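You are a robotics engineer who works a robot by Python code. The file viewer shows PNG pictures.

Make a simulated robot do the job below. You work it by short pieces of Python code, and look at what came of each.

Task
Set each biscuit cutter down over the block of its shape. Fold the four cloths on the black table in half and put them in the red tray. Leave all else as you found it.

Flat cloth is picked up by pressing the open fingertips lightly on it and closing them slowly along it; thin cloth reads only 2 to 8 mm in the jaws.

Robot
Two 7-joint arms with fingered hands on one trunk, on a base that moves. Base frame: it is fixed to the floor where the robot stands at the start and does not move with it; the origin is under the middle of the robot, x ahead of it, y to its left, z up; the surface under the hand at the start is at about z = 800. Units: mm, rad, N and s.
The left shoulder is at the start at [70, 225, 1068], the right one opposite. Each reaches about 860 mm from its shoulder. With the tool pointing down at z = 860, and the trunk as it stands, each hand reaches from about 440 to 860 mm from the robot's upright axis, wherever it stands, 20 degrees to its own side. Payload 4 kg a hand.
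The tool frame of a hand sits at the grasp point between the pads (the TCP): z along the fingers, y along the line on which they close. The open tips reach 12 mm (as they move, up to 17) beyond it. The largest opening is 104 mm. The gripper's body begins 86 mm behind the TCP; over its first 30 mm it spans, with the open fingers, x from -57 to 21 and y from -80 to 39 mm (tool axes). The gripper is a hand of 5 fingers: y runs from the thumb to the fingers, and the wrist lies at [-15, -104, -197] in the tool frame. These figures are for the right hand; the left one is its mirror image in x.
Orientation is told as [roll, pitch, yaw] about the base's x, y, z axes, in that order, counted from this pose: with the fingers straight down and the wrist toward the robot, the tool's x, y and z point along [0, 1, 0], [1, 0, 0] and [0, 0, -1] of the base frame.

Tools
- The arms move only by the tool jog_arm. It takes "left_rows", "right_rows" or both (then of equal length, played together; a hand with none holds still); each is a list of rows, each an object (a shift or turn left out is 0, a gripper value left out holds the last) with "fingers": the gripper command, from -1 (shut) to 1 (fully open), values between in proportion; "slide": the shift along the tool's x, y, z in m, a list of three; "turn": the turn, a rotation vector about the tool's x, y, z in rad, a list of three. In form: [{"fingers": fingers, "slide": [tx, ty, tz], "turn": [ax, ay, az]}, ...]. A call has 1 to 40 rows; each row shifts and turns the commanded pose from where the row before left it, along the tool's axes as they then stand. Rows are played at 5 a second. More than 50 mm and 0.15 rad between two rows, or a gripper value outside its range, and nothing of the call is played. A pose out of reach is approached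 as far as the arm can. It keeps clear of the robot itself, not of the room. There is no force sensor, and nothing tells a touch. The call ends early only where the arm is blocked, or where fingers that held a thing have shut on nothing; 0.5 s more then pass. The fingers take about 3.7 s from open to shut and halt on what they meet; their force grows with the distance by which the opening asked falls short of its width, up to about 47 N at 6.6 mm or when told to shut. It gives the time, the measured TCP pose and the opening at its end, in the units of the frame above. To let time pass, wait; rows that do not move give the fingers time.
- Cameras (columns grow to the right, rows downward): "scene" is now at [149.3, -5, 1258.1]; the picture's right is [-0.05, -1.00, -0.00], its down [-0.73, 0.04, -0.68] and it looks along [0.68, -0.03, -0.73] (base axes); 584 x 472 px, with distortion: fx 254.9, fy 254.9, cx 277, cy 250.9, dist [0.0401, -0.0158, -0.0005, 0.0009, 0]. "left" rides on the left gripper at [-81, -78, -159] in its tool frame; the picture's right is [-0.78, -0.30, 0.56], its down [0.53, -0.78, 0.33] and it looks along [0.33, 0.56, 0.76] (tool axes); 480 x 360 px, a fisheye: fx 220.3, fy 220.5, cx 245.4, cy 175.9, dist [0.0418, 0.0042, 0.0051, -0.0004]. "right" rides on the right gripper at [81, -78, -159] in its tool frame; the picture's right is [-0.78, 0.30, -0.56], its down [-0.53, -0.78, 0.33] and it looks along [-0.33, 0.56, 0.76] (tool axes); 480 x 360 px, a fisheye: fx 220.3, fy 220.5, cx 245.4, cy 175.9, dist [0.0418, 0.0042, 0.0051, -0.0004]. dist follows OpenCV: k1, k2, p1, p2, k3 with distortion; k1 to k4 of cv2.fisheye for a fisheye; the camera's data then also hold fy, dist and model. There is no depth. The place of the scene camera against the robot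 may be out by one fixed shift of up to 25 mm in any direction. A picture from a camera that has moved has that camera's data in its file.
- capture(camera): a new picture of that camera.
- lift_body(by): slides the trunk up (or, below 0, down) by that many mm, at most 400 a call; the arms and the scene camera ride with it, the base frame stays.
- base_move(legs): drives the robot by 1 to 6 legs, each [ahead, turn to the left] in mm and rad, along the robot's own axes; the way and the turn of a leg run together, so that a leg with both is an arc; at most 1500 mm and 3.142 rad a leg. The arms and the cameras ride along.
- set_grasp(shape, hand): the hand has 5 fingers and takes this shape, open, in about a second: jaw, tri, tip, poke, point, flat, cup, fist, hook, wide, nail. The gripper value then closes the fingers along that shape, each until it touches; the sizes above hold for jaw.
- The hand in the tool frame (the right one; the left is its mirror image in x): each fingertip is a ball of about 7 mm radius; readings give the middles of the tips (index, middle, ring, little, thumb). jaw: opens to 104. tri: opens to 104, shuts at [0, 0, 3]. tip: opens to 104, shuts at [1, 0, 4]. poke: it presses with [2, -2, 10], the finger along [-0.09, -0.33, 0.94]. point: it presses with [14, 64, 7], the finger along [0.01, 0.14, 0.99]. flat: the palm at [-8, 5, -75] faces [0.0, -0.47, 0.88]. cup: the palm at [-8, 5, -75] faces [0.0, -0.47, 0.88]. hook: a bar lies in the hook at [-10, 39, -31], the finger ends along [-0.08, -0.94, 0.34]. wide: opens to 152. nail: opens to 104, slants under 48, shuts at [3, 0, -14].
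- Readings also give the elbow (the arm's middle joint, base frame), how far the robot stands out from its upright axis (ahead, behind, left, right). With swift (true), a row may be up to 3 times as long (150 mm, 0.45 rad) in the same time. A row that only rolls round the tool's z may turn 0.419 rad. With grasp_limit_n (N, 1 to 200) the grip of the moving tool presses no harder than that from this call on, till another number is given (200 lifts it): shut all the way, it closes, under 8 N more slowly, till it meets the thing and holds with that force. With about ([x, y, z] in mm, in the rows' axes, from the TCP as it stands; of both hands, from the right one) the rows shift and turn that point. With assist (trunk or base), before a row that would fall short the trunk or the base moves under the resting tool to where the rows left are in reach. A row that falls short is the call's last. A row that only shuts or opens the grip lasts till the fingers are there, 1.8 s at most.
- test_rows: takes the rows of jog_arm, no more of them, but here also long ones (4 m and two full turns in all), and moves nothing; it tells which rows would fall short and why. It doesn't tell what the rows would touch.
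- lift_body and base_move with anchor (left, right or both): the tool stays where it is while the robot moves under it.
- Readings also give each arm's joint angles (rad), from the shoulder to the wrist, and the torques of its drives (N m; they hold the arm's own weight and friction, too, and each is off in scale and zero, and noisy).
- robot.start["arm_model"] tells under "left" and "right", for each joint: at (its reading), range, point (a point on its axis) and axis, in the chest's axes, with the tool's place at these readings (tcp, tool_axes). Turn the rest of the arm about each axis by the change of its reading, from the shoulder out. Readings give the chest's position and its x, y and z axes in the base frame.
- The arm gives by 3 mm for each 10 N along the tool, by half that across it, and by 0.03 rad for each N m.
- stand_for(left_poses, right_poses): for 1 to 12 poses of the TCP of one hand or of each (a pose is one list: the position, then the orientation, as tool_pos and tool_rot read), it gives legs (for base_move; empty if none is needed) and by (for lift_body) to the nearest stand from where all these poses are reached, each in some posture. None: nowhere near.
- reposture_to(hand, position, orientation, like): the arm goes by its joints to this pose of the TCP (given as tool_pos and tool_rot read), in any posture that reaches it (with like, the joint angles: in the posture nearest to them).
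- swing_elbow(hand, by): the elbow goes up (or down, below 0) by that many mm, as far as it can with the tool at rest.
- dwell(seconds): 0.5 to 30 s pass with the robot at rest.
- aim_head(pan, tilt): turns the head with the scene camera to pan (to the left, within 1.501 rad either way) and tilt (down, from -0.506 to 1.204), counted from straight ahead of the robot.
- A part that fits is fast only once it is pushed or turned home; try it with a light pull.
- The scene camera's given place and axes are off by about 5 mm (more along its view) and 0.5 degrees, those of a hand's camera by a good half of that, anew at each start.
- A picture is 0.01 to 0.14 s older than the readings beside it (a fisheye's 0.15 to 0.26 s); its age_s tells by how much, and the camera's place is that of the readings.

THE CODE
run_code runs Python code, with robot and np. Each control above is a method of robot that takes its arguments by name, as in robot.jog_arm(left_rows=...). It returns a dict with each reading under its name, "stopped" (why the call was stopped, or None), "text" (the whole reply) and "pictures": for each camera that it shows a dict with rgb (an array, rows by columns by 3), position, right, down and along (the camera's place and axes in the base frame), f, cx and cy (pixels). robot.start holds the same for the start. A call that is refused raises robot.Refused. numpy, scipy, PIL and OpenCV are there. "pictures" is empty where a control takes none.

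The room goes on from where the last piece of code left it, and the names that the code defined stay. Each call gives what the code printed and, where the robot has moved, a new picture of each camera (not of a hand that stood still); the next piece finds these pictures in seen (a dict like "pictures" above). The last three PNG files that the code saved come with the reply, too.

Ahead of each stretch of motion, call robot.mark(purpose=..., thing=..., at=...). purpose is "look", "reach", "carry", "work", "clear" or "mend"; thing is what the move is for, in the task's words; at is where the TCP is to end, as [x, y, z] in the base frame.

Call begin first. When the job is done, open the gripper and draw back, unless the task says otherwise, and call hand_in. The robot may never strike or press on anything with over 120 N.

Request:
begin()

```text
The code runs in /workdir/runs/start0.
time: 0.0
left_tool_pos: [602.6, 99.6, 1021.7]
left_tool_rot: [0.0, 0.0, 0.0]
left_finger_gap: 103.6
left_shape: jaw
left_fingertips: [[-5.9, 57.8, 3.3], [10.4, 58.3, 3.1], [27.9, 60.0, 0.2], [43.1, 57.5, -18.4], [0.2, -59.1, 2.0]]
left_joint angles: [1.583, 0.482, -1.114, 1.635, 1.021, -1.716, 0.983]
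left_joint torques: [17.67, 0.57, 7.27, -1.33, -0.76, 0.42, 0.09]
left_elbow: [371.0, 362.0, 1080.0]
right_tool_pos: [447.4, -415.5, 1035.3]
right_tool_rot: [0.002, -0.002, 0.0]
right_finger_gap: 103.6
right_shape: jaw
right_fingertips: [[6.1, 58.2, 2.6], [-10.4, 58.8, 4.4], [-28.9, 58.7, 0.0], [-42.6, 57.3, -17.9], [-0.2, -58.7, 2.1]]
right_joint angles: [0.304, 2.0, -0.054, 2.002, 1.801, -1.035, 0.433]
right_joint torques: [7.32, 13.35, 7.53, -2.35, -0.25, 0.66, -0.07]
right_elbow: [48.0, -526.0, 1204.0]
trunk travel left (down, up): [-563.0, 377.0]
robot x, y, heading: [-1.3, -1.4, 0.001]
stands out: [680.0, 270.0, 440.0, 600.0]
chest position: [0.2, -0.1, 1067.6]
chest axes: [[1.0, 0.0, -0.0001], [0.0, 1.0, 0.0001], [0.0001, -0.0001, 1.0]]
head pan, tilt: [-0.049, 0.819]
at 0 s; pictures: scene, right, left
```

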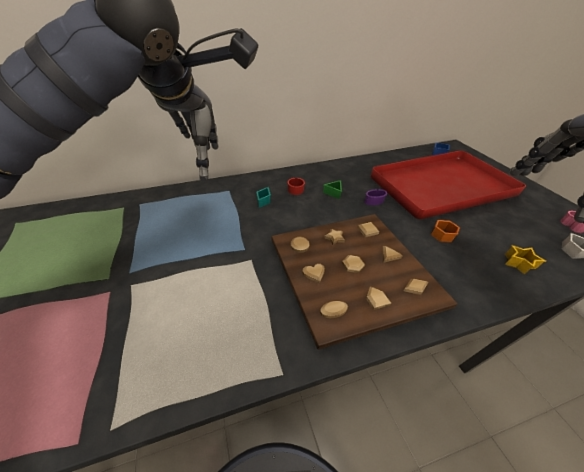

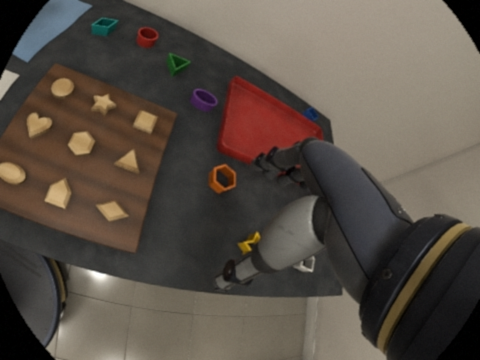

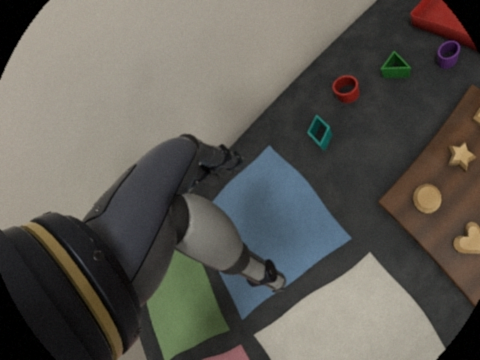

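```python
import numpy as np, cv2, os, json
from PIL import Image
print(robot.start.keys())
for k,v in robot.start['pictures'].items():
    print(k,{a:(b if a!='rgb' else b.shape) for a,b in v.items()})
print(robot.start['arm_model'])
print(os.listdir('.'))
for k,v in robot.start['pictures'].items():
    im=Image.fromarray(v['rgb']); im=im.resize((im.width*3,im.height*3),Image.BICUBIC); im.save(f'{k}_big.png')
```

```text
dict_keys(['stopped', 'text', 'time', 'left_tool_pos', 'left_tool_rot', 'left_finger_gap', 'left_shape', 'left_fingertips', 'left_joint angles', 'left_joint torques', 'left_elbow', 'right_tool_pos', 'right_tool_rot', 'right_finger_gap', 'right_shape', 'right_fingertips', 'right_joint angles', 'right_joint torques', 'right_elbow', 'trunk travel left (down, up)', 'robot x, y, heading', 'stands out', 'chest position', 'chest axes', 'head pan, tilt', 'pictures', 'arm_model'])
scene {'position': array([ 149.3,   -5. , 1258.1]), 'right': array([-4.890e-02, -9.988e-01, -1.000e-04]), 'down': array([-0.7295,  0.0358, -0.683 ]), 'along': array([ 0.6822, -0.0333, -0.7304]), 'f': 254.9, 'cx': 277.0, 'cy': 250.9, 'fy': 254.9, 'dist': array([ 0.0401, -0.0158, -0.0005,  0.0009,  0.    ]), 'model': 'radial', 'age_s': 0.017, 'rgb': (472, 584, 3)}
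right {'position': array([ 369.4, -334.6, 1193.8]), 'right': array([ 0.2947, -0.7765,  0.5568]), 'down': array([-0.7767, -0.5341, -0.3338]), 'along': array([ 0.5566, -0.3341, -0.7606]), 'f': 220.3, 'cx': 245.4, 'cy': 175.9, 'fy': 220.5, 'dist': array([ 0.0418,  0.0042,  0.0051, -0.0004]), 'model': 'fisheye', 'age_s': 0.176, 'rgb': (360, 480, 3)}
left {'position': array([ 524.4,   18.9, 1181. ]), 'right': array([-0.2959, -0.7762, -0.5566]), 'down': array([-0.7768,  0.5347, -0.3327]), 'along': array([ 0.5559,  0.334 , -0.7612]), 'f': 220.3, 'cx': 245.4, 'cy': 175.9, 'fy': 220.5, 'dist': array([ 0.0418,  0.0042,  0.0051, -0.0004]), 'model': 'fisheye', 'age_s': 0.183, 'rgb': (360, 480, 3)}
{'left': {'at': [1.58371, 0.48101, -1.11369, 1.63485, 1.02172, -1.71531, 0.98349], 'range': [[-1.15192, 2.96706], [-0.40143, 2.56563], [-2.56563, 2.56563], [0.03491, 2.51327], [-2.86234, 2.86234], [-2.00713, 2.00713], [-3.00197, 3.00197]], 'point': [[69.8, 155.1, 0.1], [69.8, 225.1, 0.1], [157.6, 270.9, 1.2], [370.6, 361.9, 12.8], [423.7, 288.4, 57.7], [497.8, 114.8, 151.6], [530.9, 114.8, 107.7]], 'axis': [[0.0, -1.0, 0.0001], [-0.013, 0.0001, 0.9999], [-0.8865, -0.4626, -0.0115], [0.2158, -0.3914, -0.8946], [-0.3517, 0.8235, -0.4452], [-0.6644, -0.5546, -0.501], [-0.6019, -0.0002, 0.7985]], 'slides': [False, False, False, False, False, False, False], 'tcp': [602.3, 99.8, -45.7], 'tool_axes': [[-0.0006, 1.0, -0.0001], [1.0, 0.0006, 0.0002], [0.0002, -0.0001, -1.0]]}, 'right': {'at': [0.30421, 1.99997, -0.05376, 2.00277, 1.80135, -1.03481, 0.43302], 'range': [[-1.15192, 2.96706], [-0.40143, 2.56563], [-2.56563, 2.56563], [0.03491, 2.51327], [-2.86234, 2.86234], [-2.00713, 2.00713], [-3.00197, 3.00197]], 'point': [[69.8, -154.9, 0.1], [69.8, -224.9, 0.1], [57.5, -314.9, 39.4], [48.0, -525.4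, 136.2], [146.2, -506.3, 151.8], [342.4, -430.4, 165.1], [375.5, -430.4, 121.2]], 'axis': [[0.0, -1.0, 0.0001], [-0.9541, 0.0, -0.2996], [-0.1247, -0.9093, 0.3971], [-0.2208, 0.4156, 0.8823], [0.9307, 0.3604, 0.0631], [0.3345, -0.908, 0.2523], [0.6028, 0.0003, -0.7979]], 'slides': [False, False, False, False, False, False, False], 'tcp': [447.1, -415.3, -32.0], 'tool_axes': [[0.0004, 1.0, 0.0007], [1.0, -0.0004, 0.0012], [0.0012, 0.0007, -1.0]]}}
['now.json', '.link', '.new', '.mark', '.shown', 'printed.txt', 'pics']
at 0 s; pictures: scene_big.png, right_big.png, left_big.png
```

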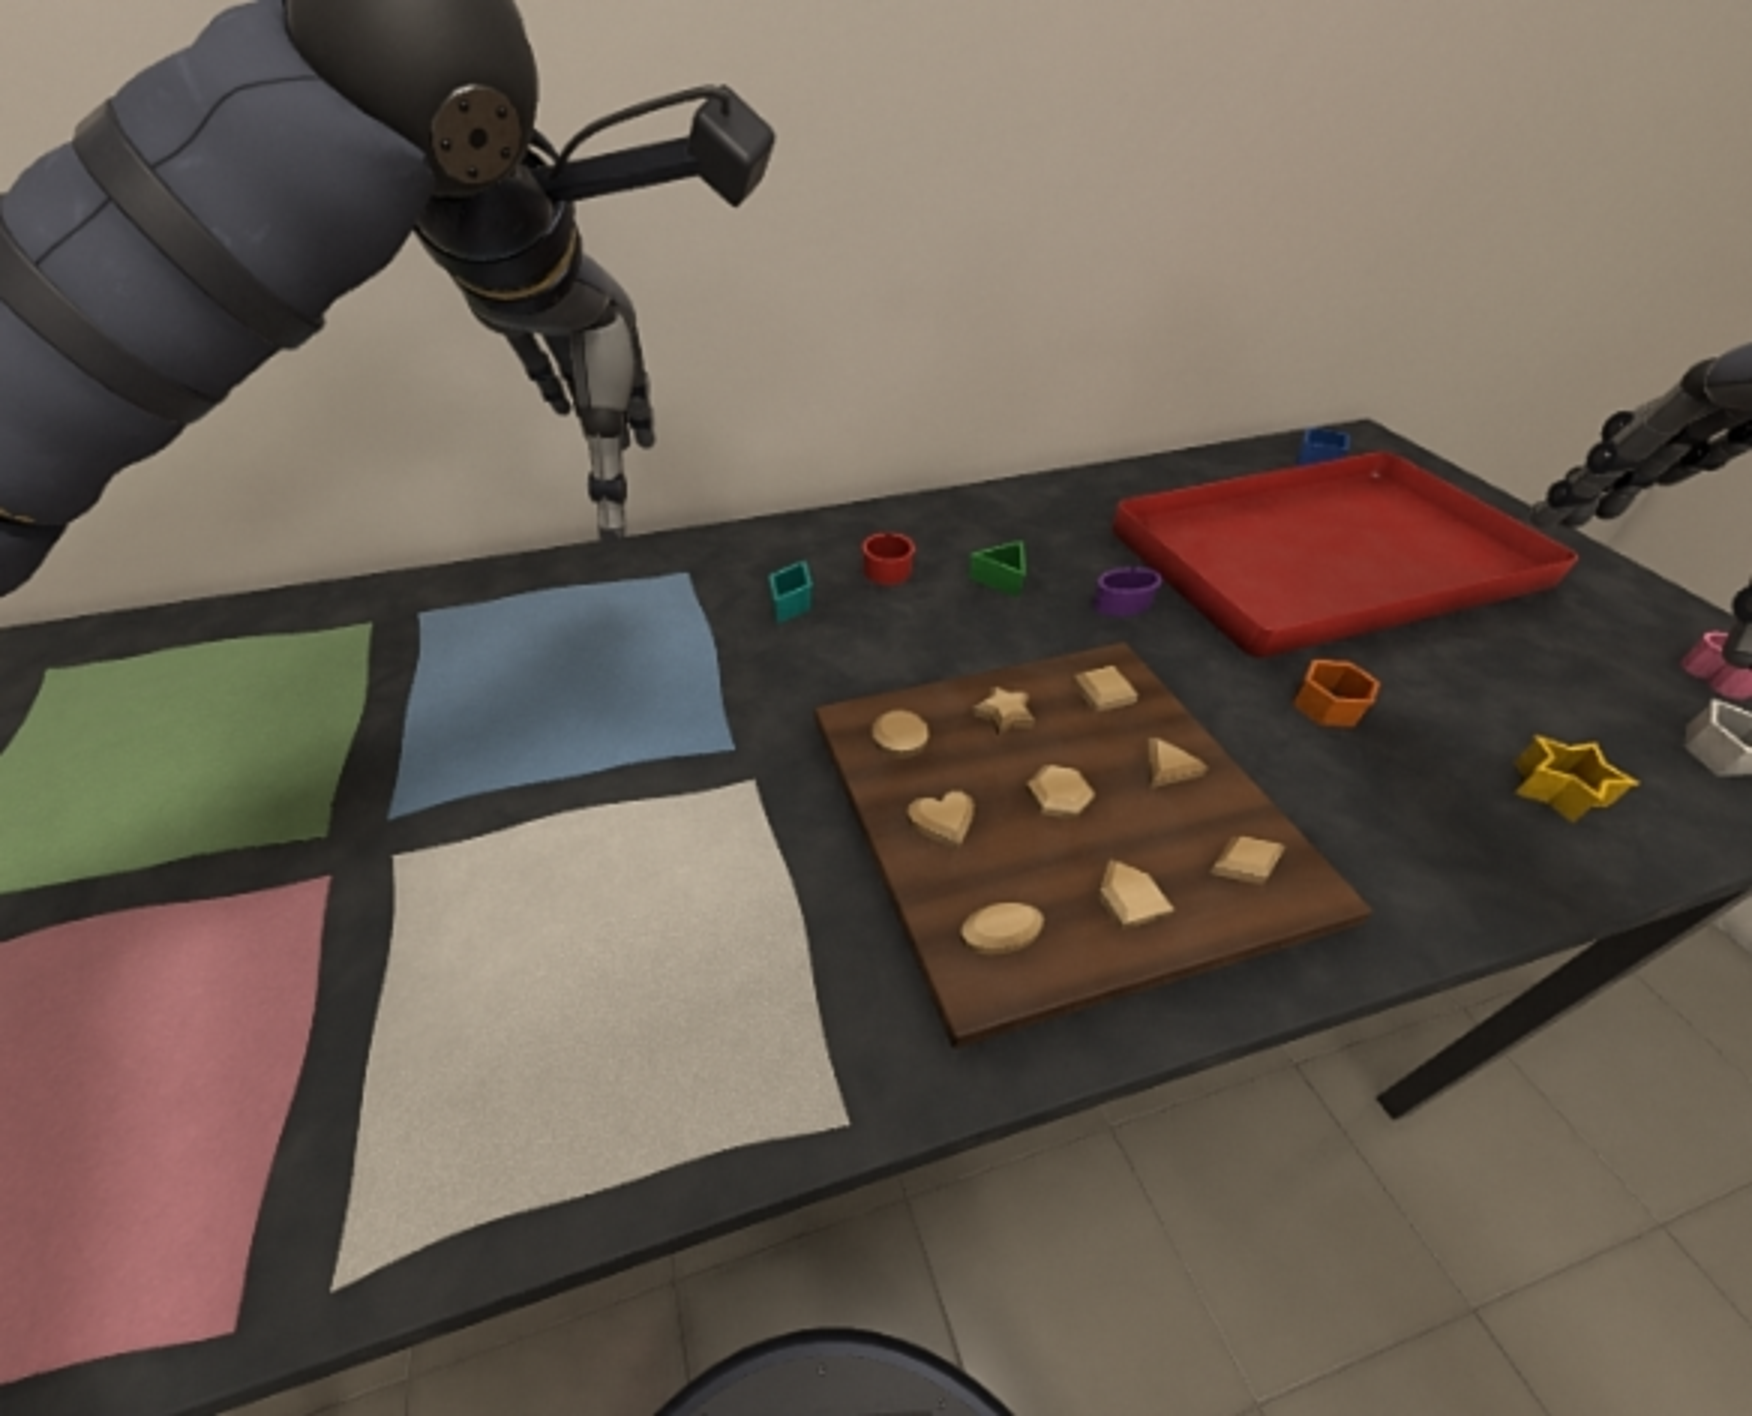

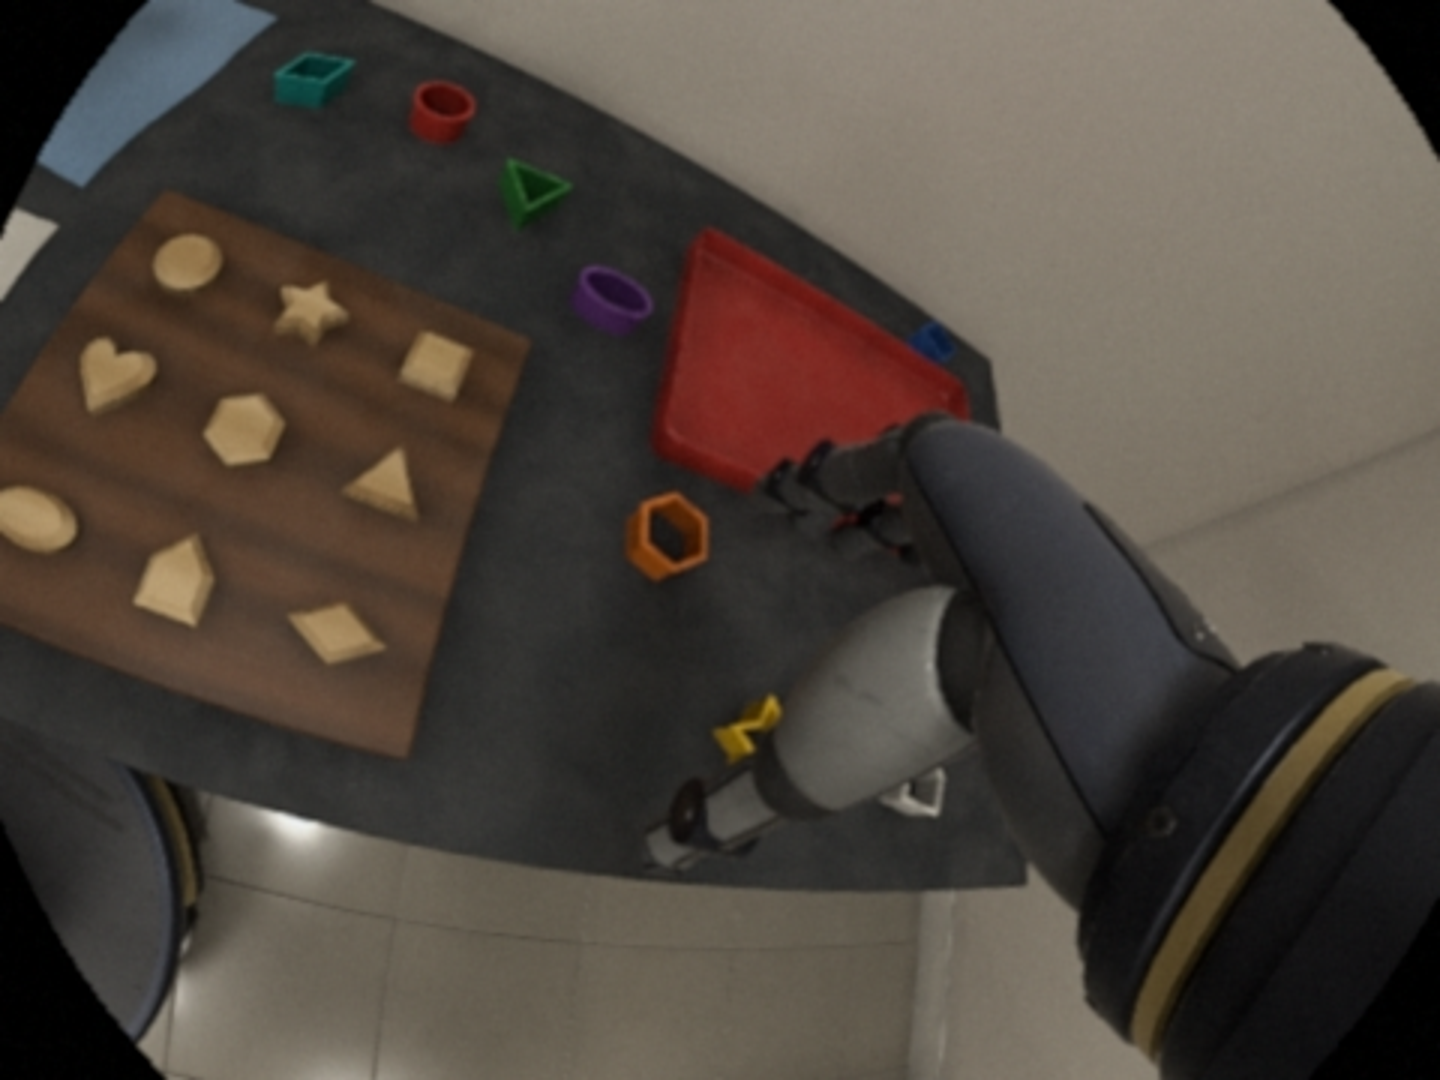

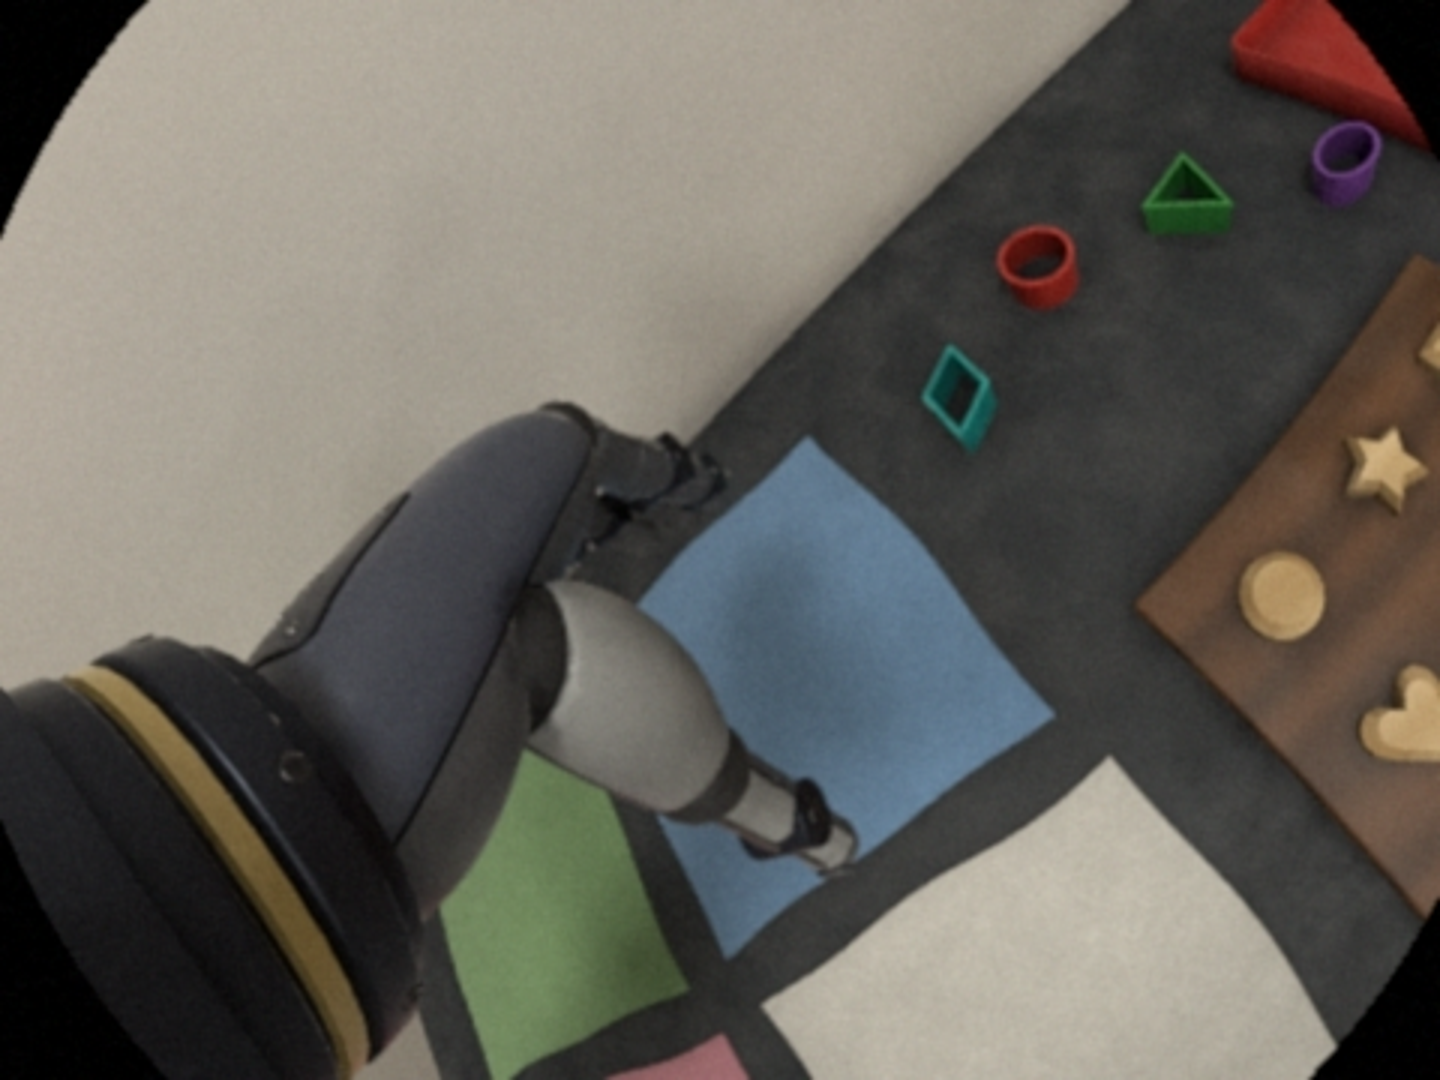

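```python
import numpy as np, cv2
from PIL import Image, ImageDraw
from scipy.spatial.transform import Rotation as Rot
from scipy.optimize import least_squares
def camR(c):
    M=np.array([c['right'],c['down'],c['along']],float)
    U,S,Vt=np.linalg.svd(M); return U@Vt
def proj(c,P):
    P=np.asarray(P,float); sh=P.shape[:-1]
    Q=(P.reshape(-1,3)-c['position'])@camR(c).T
    d=c['dist']
    if c['model']=='fisheye':
        r=np.hypot(Q[:,0],Q[:,1])+1e-12; th=np.arctan2(r,Q[:,2]); t2=th*th
        td=th*(1+d[0]*t2+d[1]*t2**2+d[2]*t2**3+d[3]*t2**4)
        x=Q[:,0]/r*td; y=Q[:,1]/r*td
        bad=th>1.5
    else:
        z=np.maximum(Q[:,2],1e-6); a=Q[:,0]/z; b=Q[:,1]/z; r2=a*a+b*b
        k=1+d[0]*r2+d[1]*r2**2+d[4]*r2**3
        x=a*k+2*d[2]*a*b+d[3]*(r2+2*a*a); y=b*k+d[2]*(r2+2*b*b)+2*d[3]*a*b
        bad=(r2>3.2)|(Q[:,2]<=0)
    uv=np.stack([c['f']*x+c['cx'],c['fy']*y+c['cy']],-1); uv[bad]=-1e4
    return uv.reshape(sh+(2,))
def ray(c,uv):
    uv=np.asarray(uv,float); sh=uv.shape[:-1]; uv=uv.reshape(-1,2)
    x=(uv[:,0]-c['cx'])/c['f']; y=(uv[:,1]-c['cy'])/c['fy']; d=c['dist']
    if c['model']=='fisheye':
        td=np.hypot(x,y)+1e-12; th=td.copy()
        for i in range(30):
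            t2=th*th; th=td/(1+d[0]*t2+d[1]*t2**2+d[2]*t2**3+d[3]*t2**4)
        Q=np.stack([x/td*np.sin(th),y/td*np.sin(th),np.cos(th)],-1)
    else:
        a,b=x.copy(),y.copy()
        for i in range(40):
            r2=a*a+b*b;k=1+d[0]*r2+d[1]*r2**2+d[4]*r2**3
            a=(x-(2*d[2]*a*b+d[3]*(r2+2*a*a)))/k; b=(y-(d[2]*(r2+2*b*b)+2*d[3]*a*b))/k
        Q=np.stack([a,b,np.ones_like(a)],-1); Q/=np.linalg.norm(Q,axis=1)[:,None]
    return (Q@camR(c)).reshape(sh+(3,))
def hit(c,uv,z):
    r=ray(c,uv); t=(z-c['position'][2])/r[...,2]
    return c['position']+r*t[...,None]
def tri(obs):
    A=np.zeros((3,3));b=np.zeros(3)
    for c,uv in obs:
        r=ray(c,uv);M=np.eye(3)-np.outer(r,r);A+=M;b+=M@c['position']
    P=np.linalg.solve(A,b)
    return P,[np.round(proj(c,P)-uv,1) for c,uv in obs]
def top(c,x0,x1,y0,y1,z,s=1.0,grid=50,interp=cv2.INTER_CUBIC,gain=1.0):
    # x up, y left
    xs=x1-(np.arange(int((x1-x0)*s))+.5)/s; ys=y1-(np.arange(int((y1-y0)*s))+.5)/s
    X,Y=np.meshgrid(xs,ys,indexing='ij'); uv=proj(c,np.stack([X,Y,np.full_like(X,z)],-1)).astype(np.float32)
    im=cv2.remap(c['rgb'].astype(np.float32),uv[...,0],uv[...,1],interp)
    im=np.clip(im*gain,0,255).astype(np.uint8).copy()
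    if grid:
        ov=im.copy()
        for x in np.arange(np.ceil(x0/grid)*grid,x1,grid):
            v=int((x1-x)*s); cv2.line(ov,(0,v),(im.shape[1],v),(255,255,255),1)
        for y in np.arange(np.ceil(y0/grid)*grid,y1,grid):
            u=int((y1-y)*s); cv2.line(ov,(u,0),(u,im.shape[0]),(255,255,255),1)
        im=cv2.addWeighted(im,.8,ov,.2,0)
        for x in np.arange(np.ceil(x0/grid)*grid,x1,grid):
            cv2.putText(im,f'{x:.0f}',(2,int((x1-x)*s)-2),0,.38,(255,255,0),1)
        for y in np.arange(np.ceil(y0/grid)*grid,y1,grid):
            cv2.putText(im,f'{y:.0f}',(int((y1-y)*s)+1,10),0,.38,(255,255,0),1)
    return im
def save(im,name): Image.fromarray(np.clip(im,0,255).astype(np.uint8)).save(name+'.png')
def cap(cam,n=4):
    cs=[robot.capture(camera=cam)['pictures'][cam] for i in range(n)]
    c=dict(cs[-1]); c['rgb']=np.mean([k['rgb'].astype(np.float32) for k in cs],0); return c
S0={k:cap(k,6) for k in ['scene','left','right']}
print(robot.capture(camera='scene')['text'])
save(top(S0['scene'],100,1050,-950,650,800,1.0,gain=1.3),'t_scene')
save(top(S0['right'],100,1050,-950,650,800,1.0,gain=1.3),'t_right')
save(top(S0['left'],100,1050,-950,650,800,1.0,gain=1.3),'t_left')
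```

```text
taken
at 0 s; pictures: t_scene.png, t_right.png, t_left.png
```

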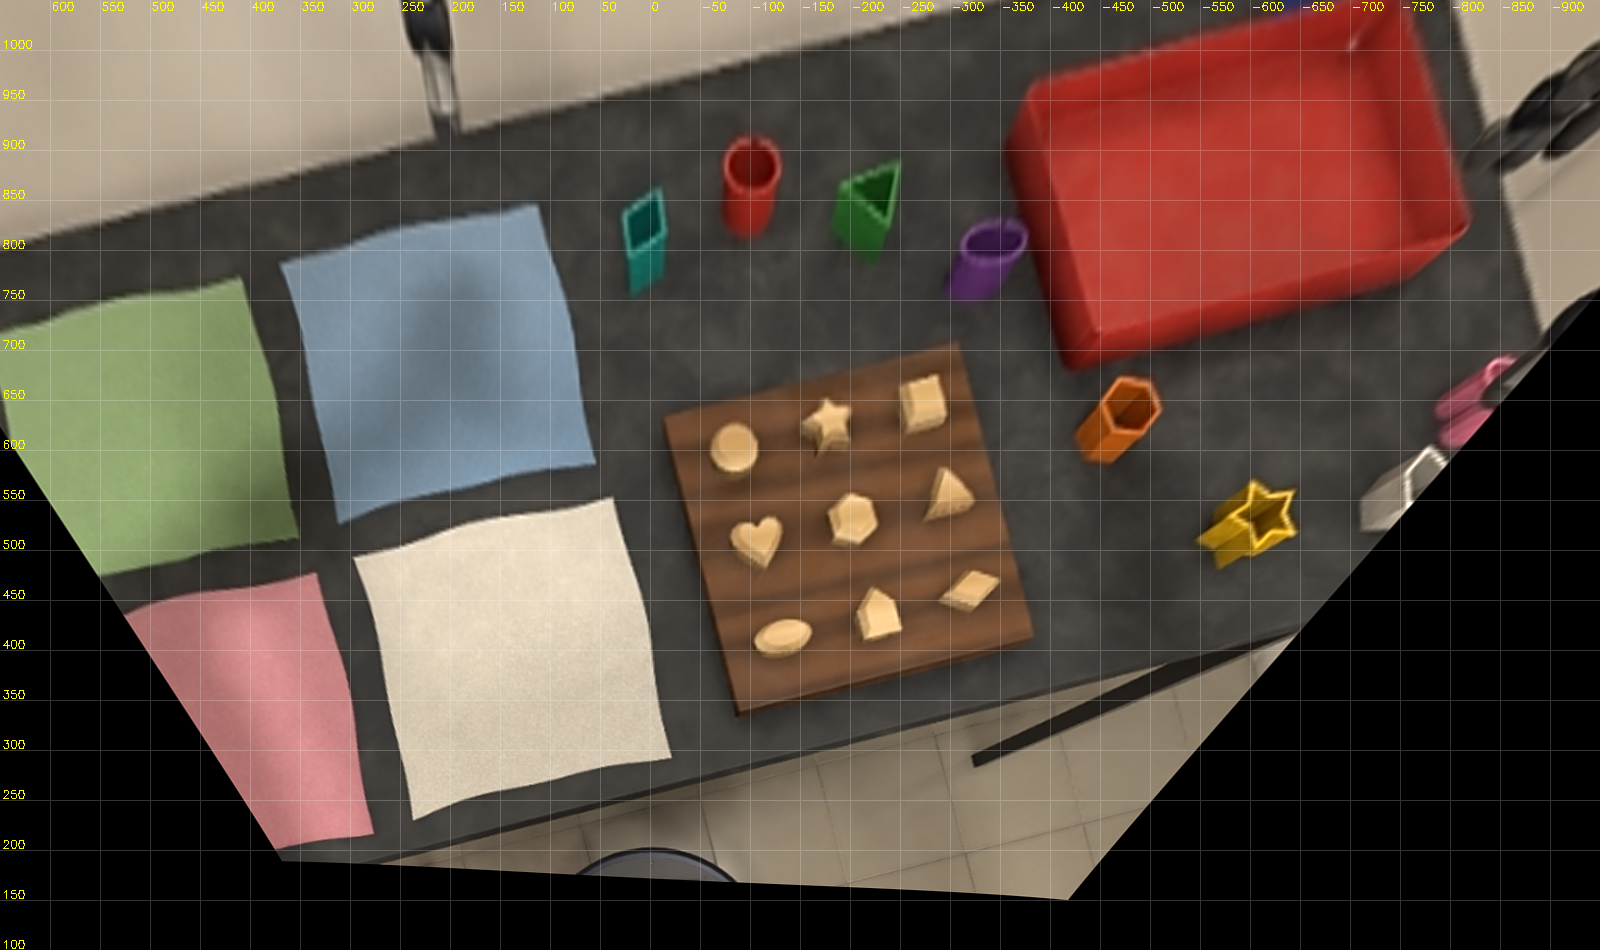

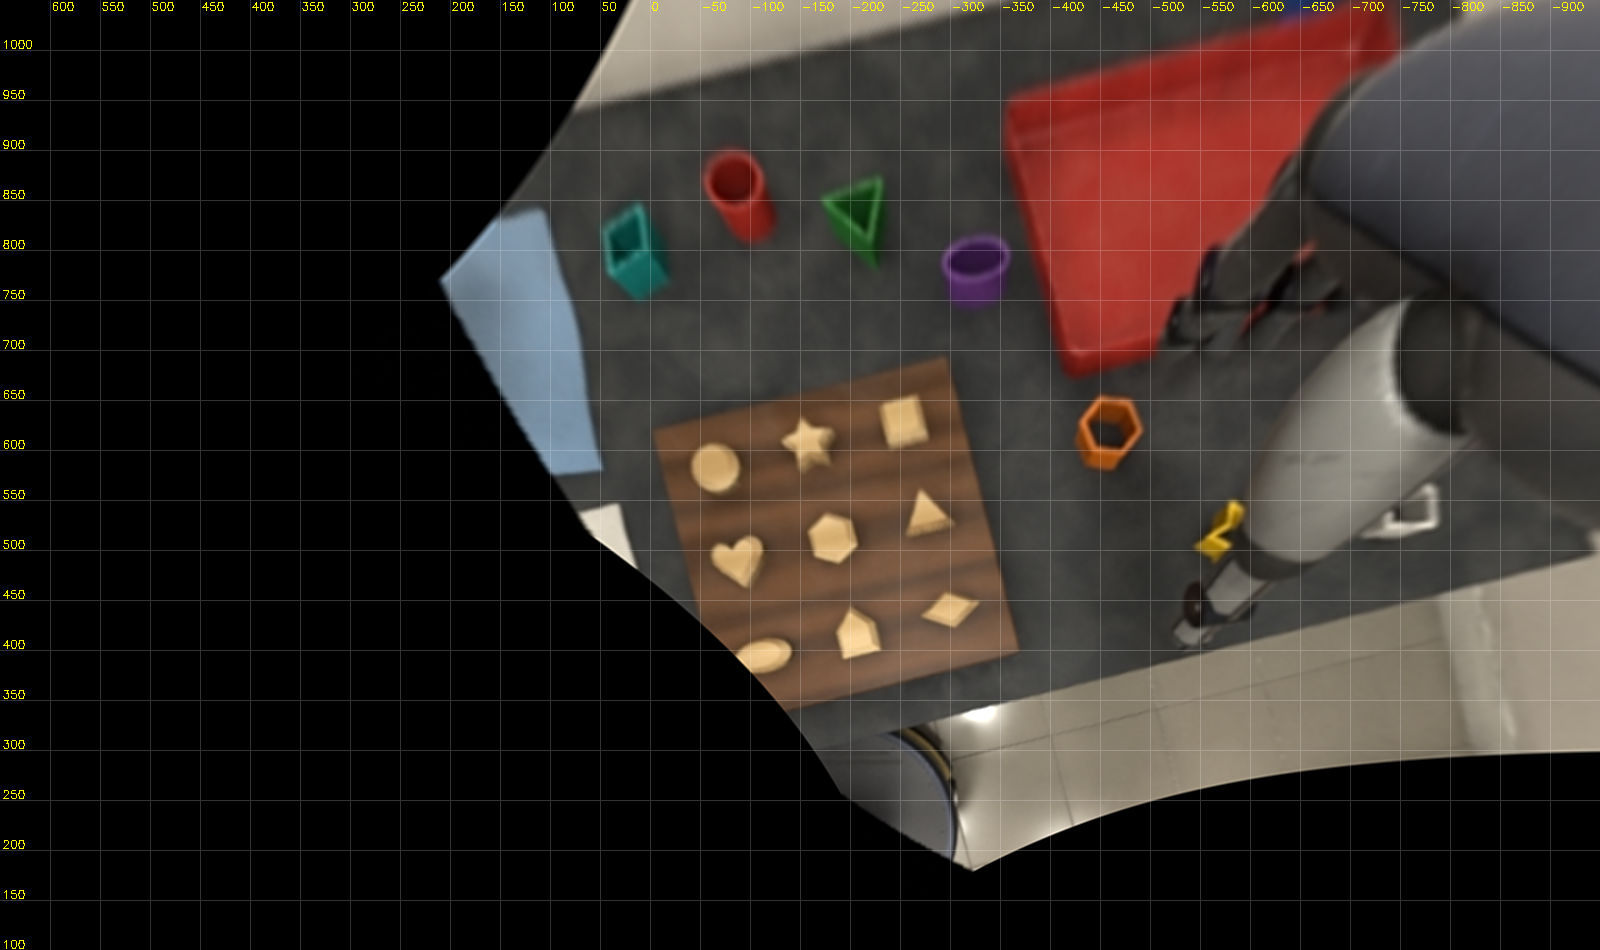

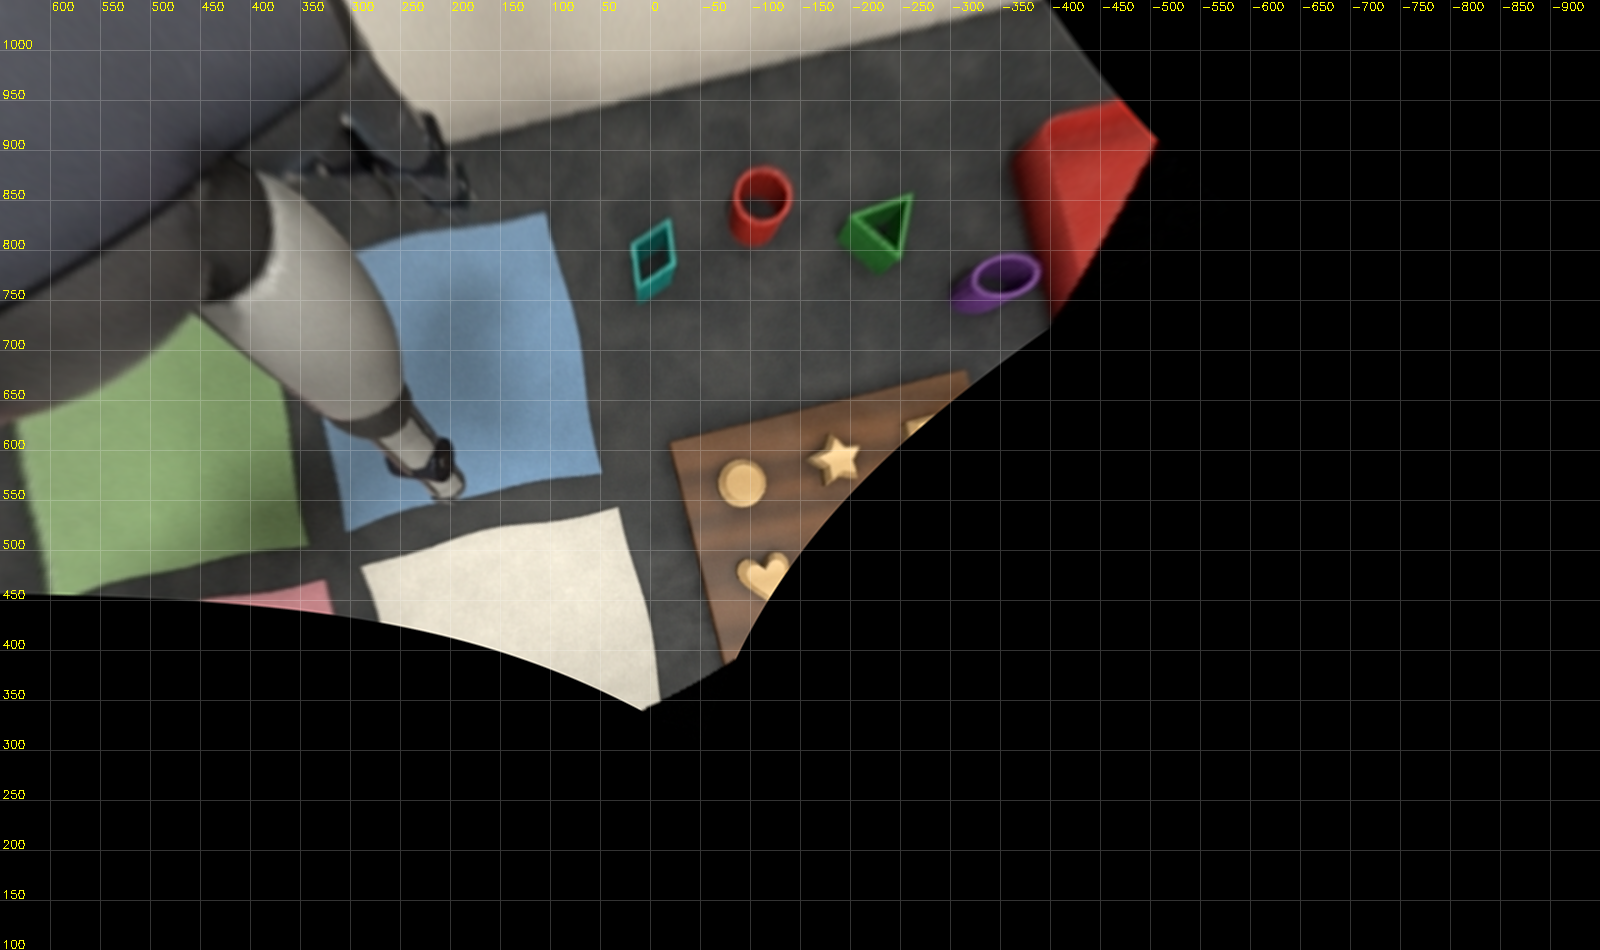

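```python
robot.mark(purpose='look',thing='biscuit cutters and blocks',at=[447,-415,1035])
r=robot.aim_head(pan=-0.62,tilt=0.8)
print(r['text'])
S1=cap('scene',8)
def zoom(c,u0,u1,v0,v1,k=6,gain=1.3):
    im=c['rgb'][v0:v1,u0:u1].astype(np.float32)
    im=cv2.resize(im,None,fx=k,fy=k,interpolation=cv2.INTER_CUBIC)
    return np.clip(im*gain,0,255).astype(np.uint8)
save(zoom(S1,0,584,0,472,3),'z1')
save(top(S1,100,1250,-1250,250,800,1.0,gain=1.3),'t_scene')
```

```text
time: 1.4
left_tool_pos: [602.6, 99.6, 1021.7]
left_tool_rot: [0.0, 0.0, 0.0]
left_finger_gap: 103.6
left_shape: jaw
left_fingertips: [[-5.9, 57.8, 3.3], [10.4, 58.3, 3.1], [27.9, 60.0, 0.2], [43.1, 57.5, -18.4], [0.2, -59.1, 2.0]]
left_joint angles: [1.583, 0.482, -1.114, 1.635, 1.021, -1.716, 0.983]
left_joint torques: [17.4, 0.56, 7.59, -1.35, -0.7, 0.36, 0.06]
left_elbow: [371.0, 362.0, 1080.0]
right_tool_pos: [447.4, -415.5, 1035.3]
right_tool_rot: [0.002, -0.002, 0.0]
right_finger_gap: 103.6
right_shape: jaw
right_fingertips: [[6.1, 58.2, 2.6], [-10.4, 58.8, 4.4], [-28.9, 58.7, 0.0], [-42.6, 57.3, -17.9], [-0.2, -58.7, 2.1]]
right_joint angles: [0.304, 2.0, -0.054, 2.002, 1.801, -1.035, 0.433]
right_joint torques: [7.24, 13.34, 7.26, -2.55, -0.25, 0.65, 0.0]
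right_elbow: [48.0, -526.0, 1204.0]
trunk travel left (down, up): [-563.0, 377.0]
robot x, y, heading: [-1.3, -1.4, 0.001]
stands out: [680.0, 270.0, 440.0, 600.0]
chest position: [0.2, -0.1, 1067.6]
chest axes: [[1.0, 0.0, -0.0001], [0.0, 1.0, 0.0001], [0.0001, -0.0001, 1.0]]
head pan, tilt: [-0.618, 0.801]
at 1 s; pictures: scene, z1.png, t_scene.png
```

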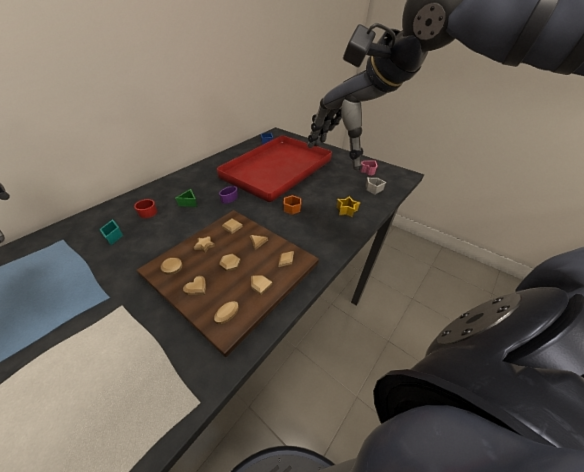

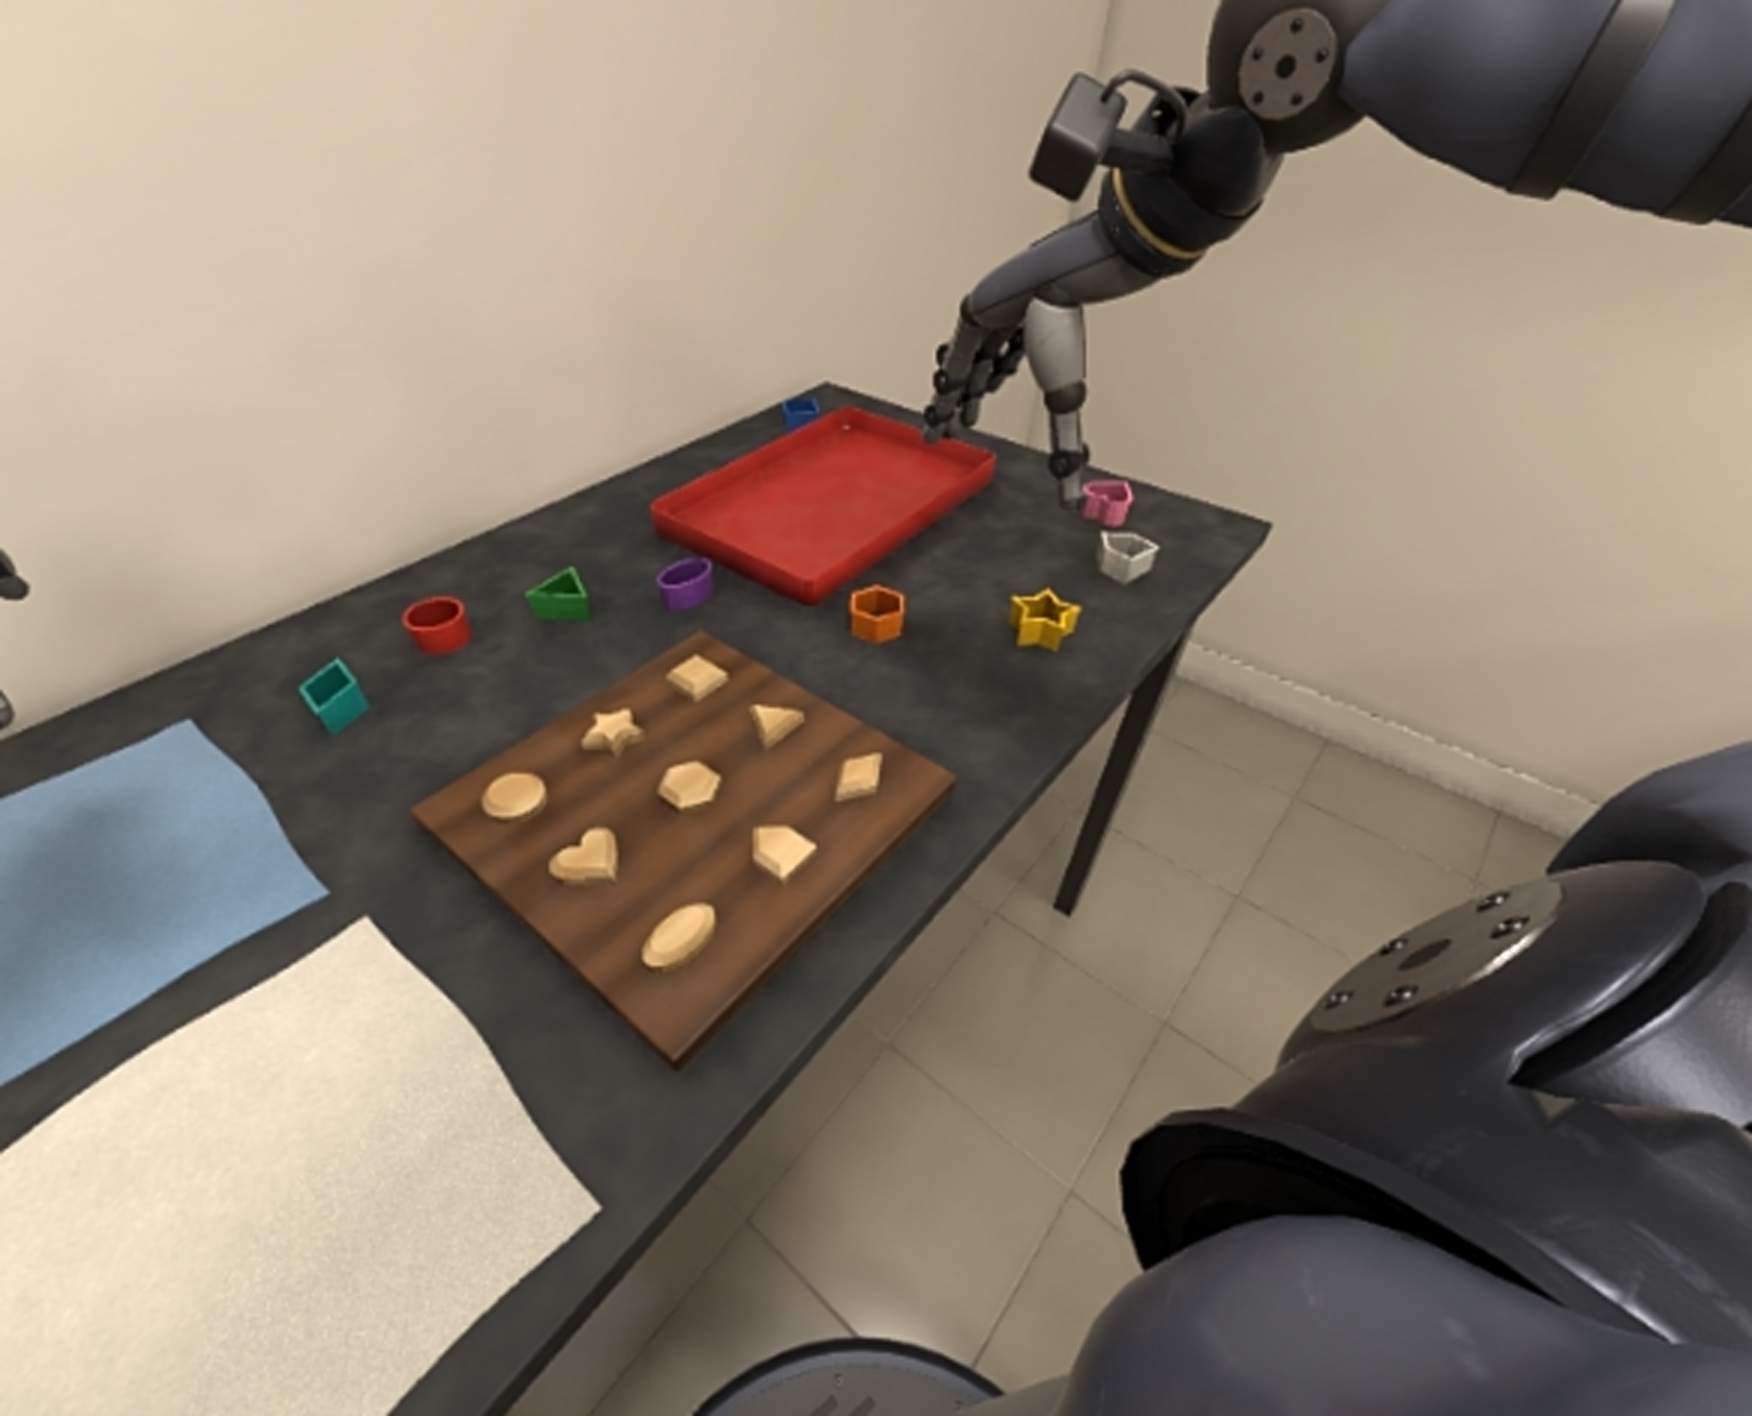

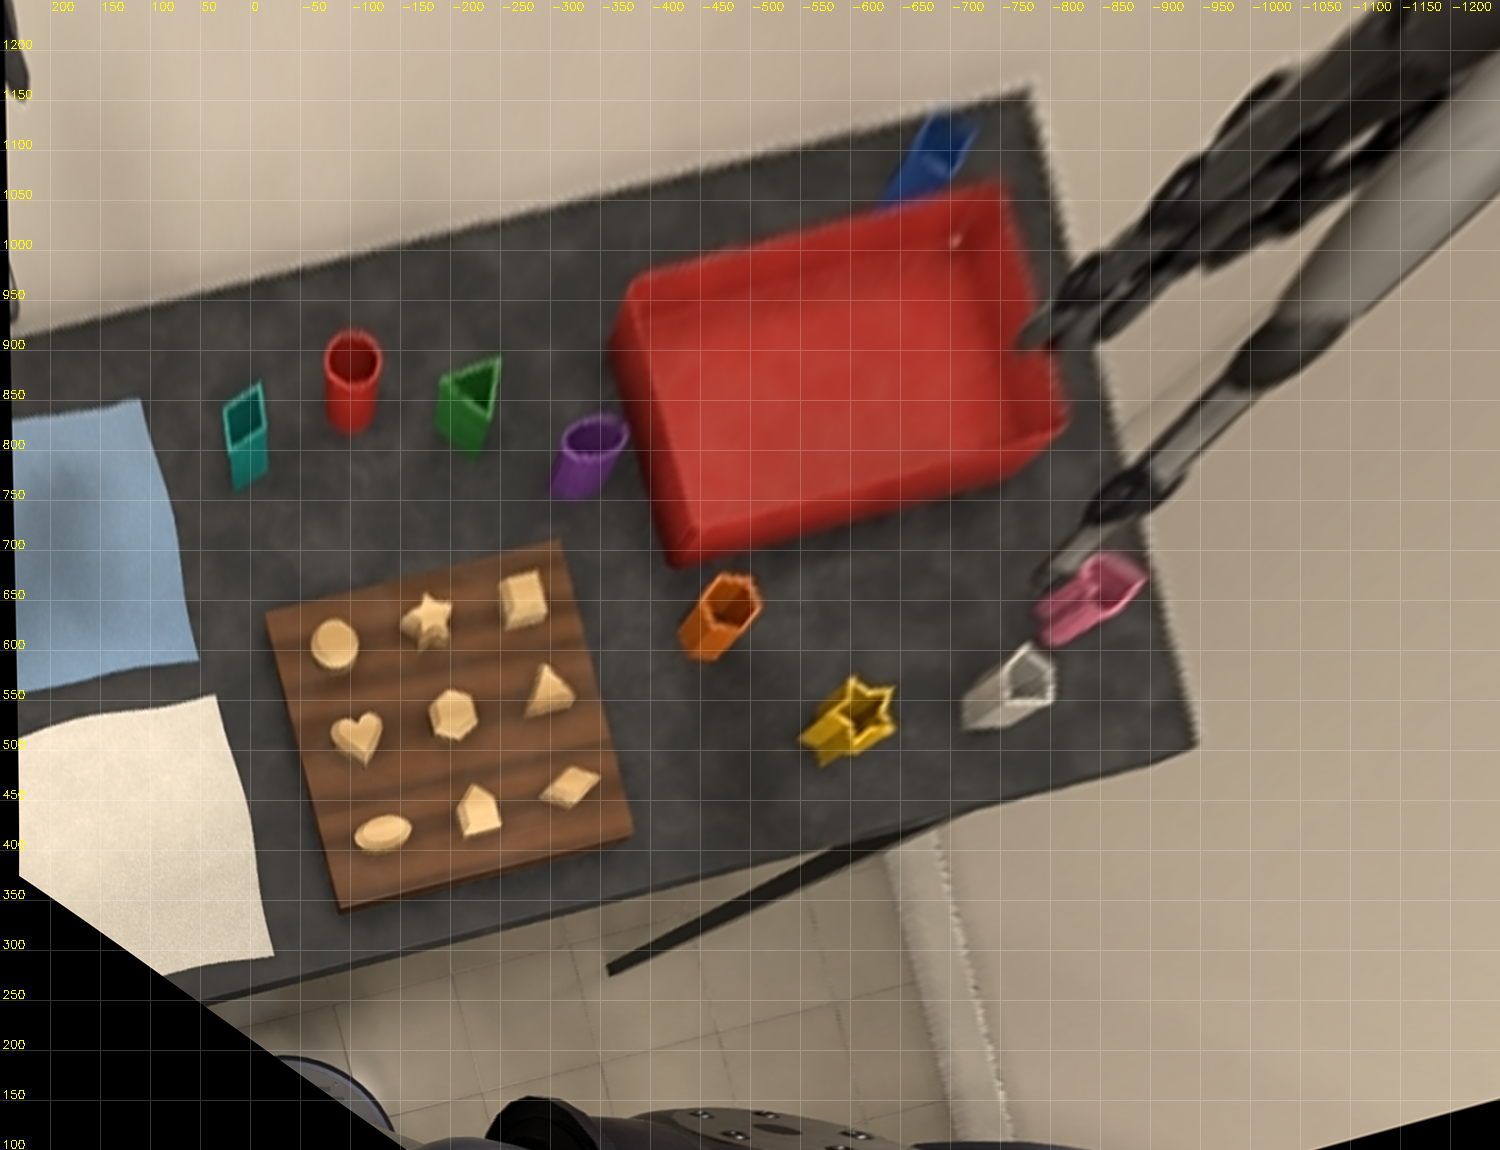

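```python
save(zoom(S0['scene'],265,465,205,355,8),'z1')
save(zoom(S0['right'],0,185,55,260,7),'z2')
save(zoom(S0['left'],290,480,30,270,6),'z3')
```

```text
at 1 s; pictures: z1.png, z2.png, z3.png
```

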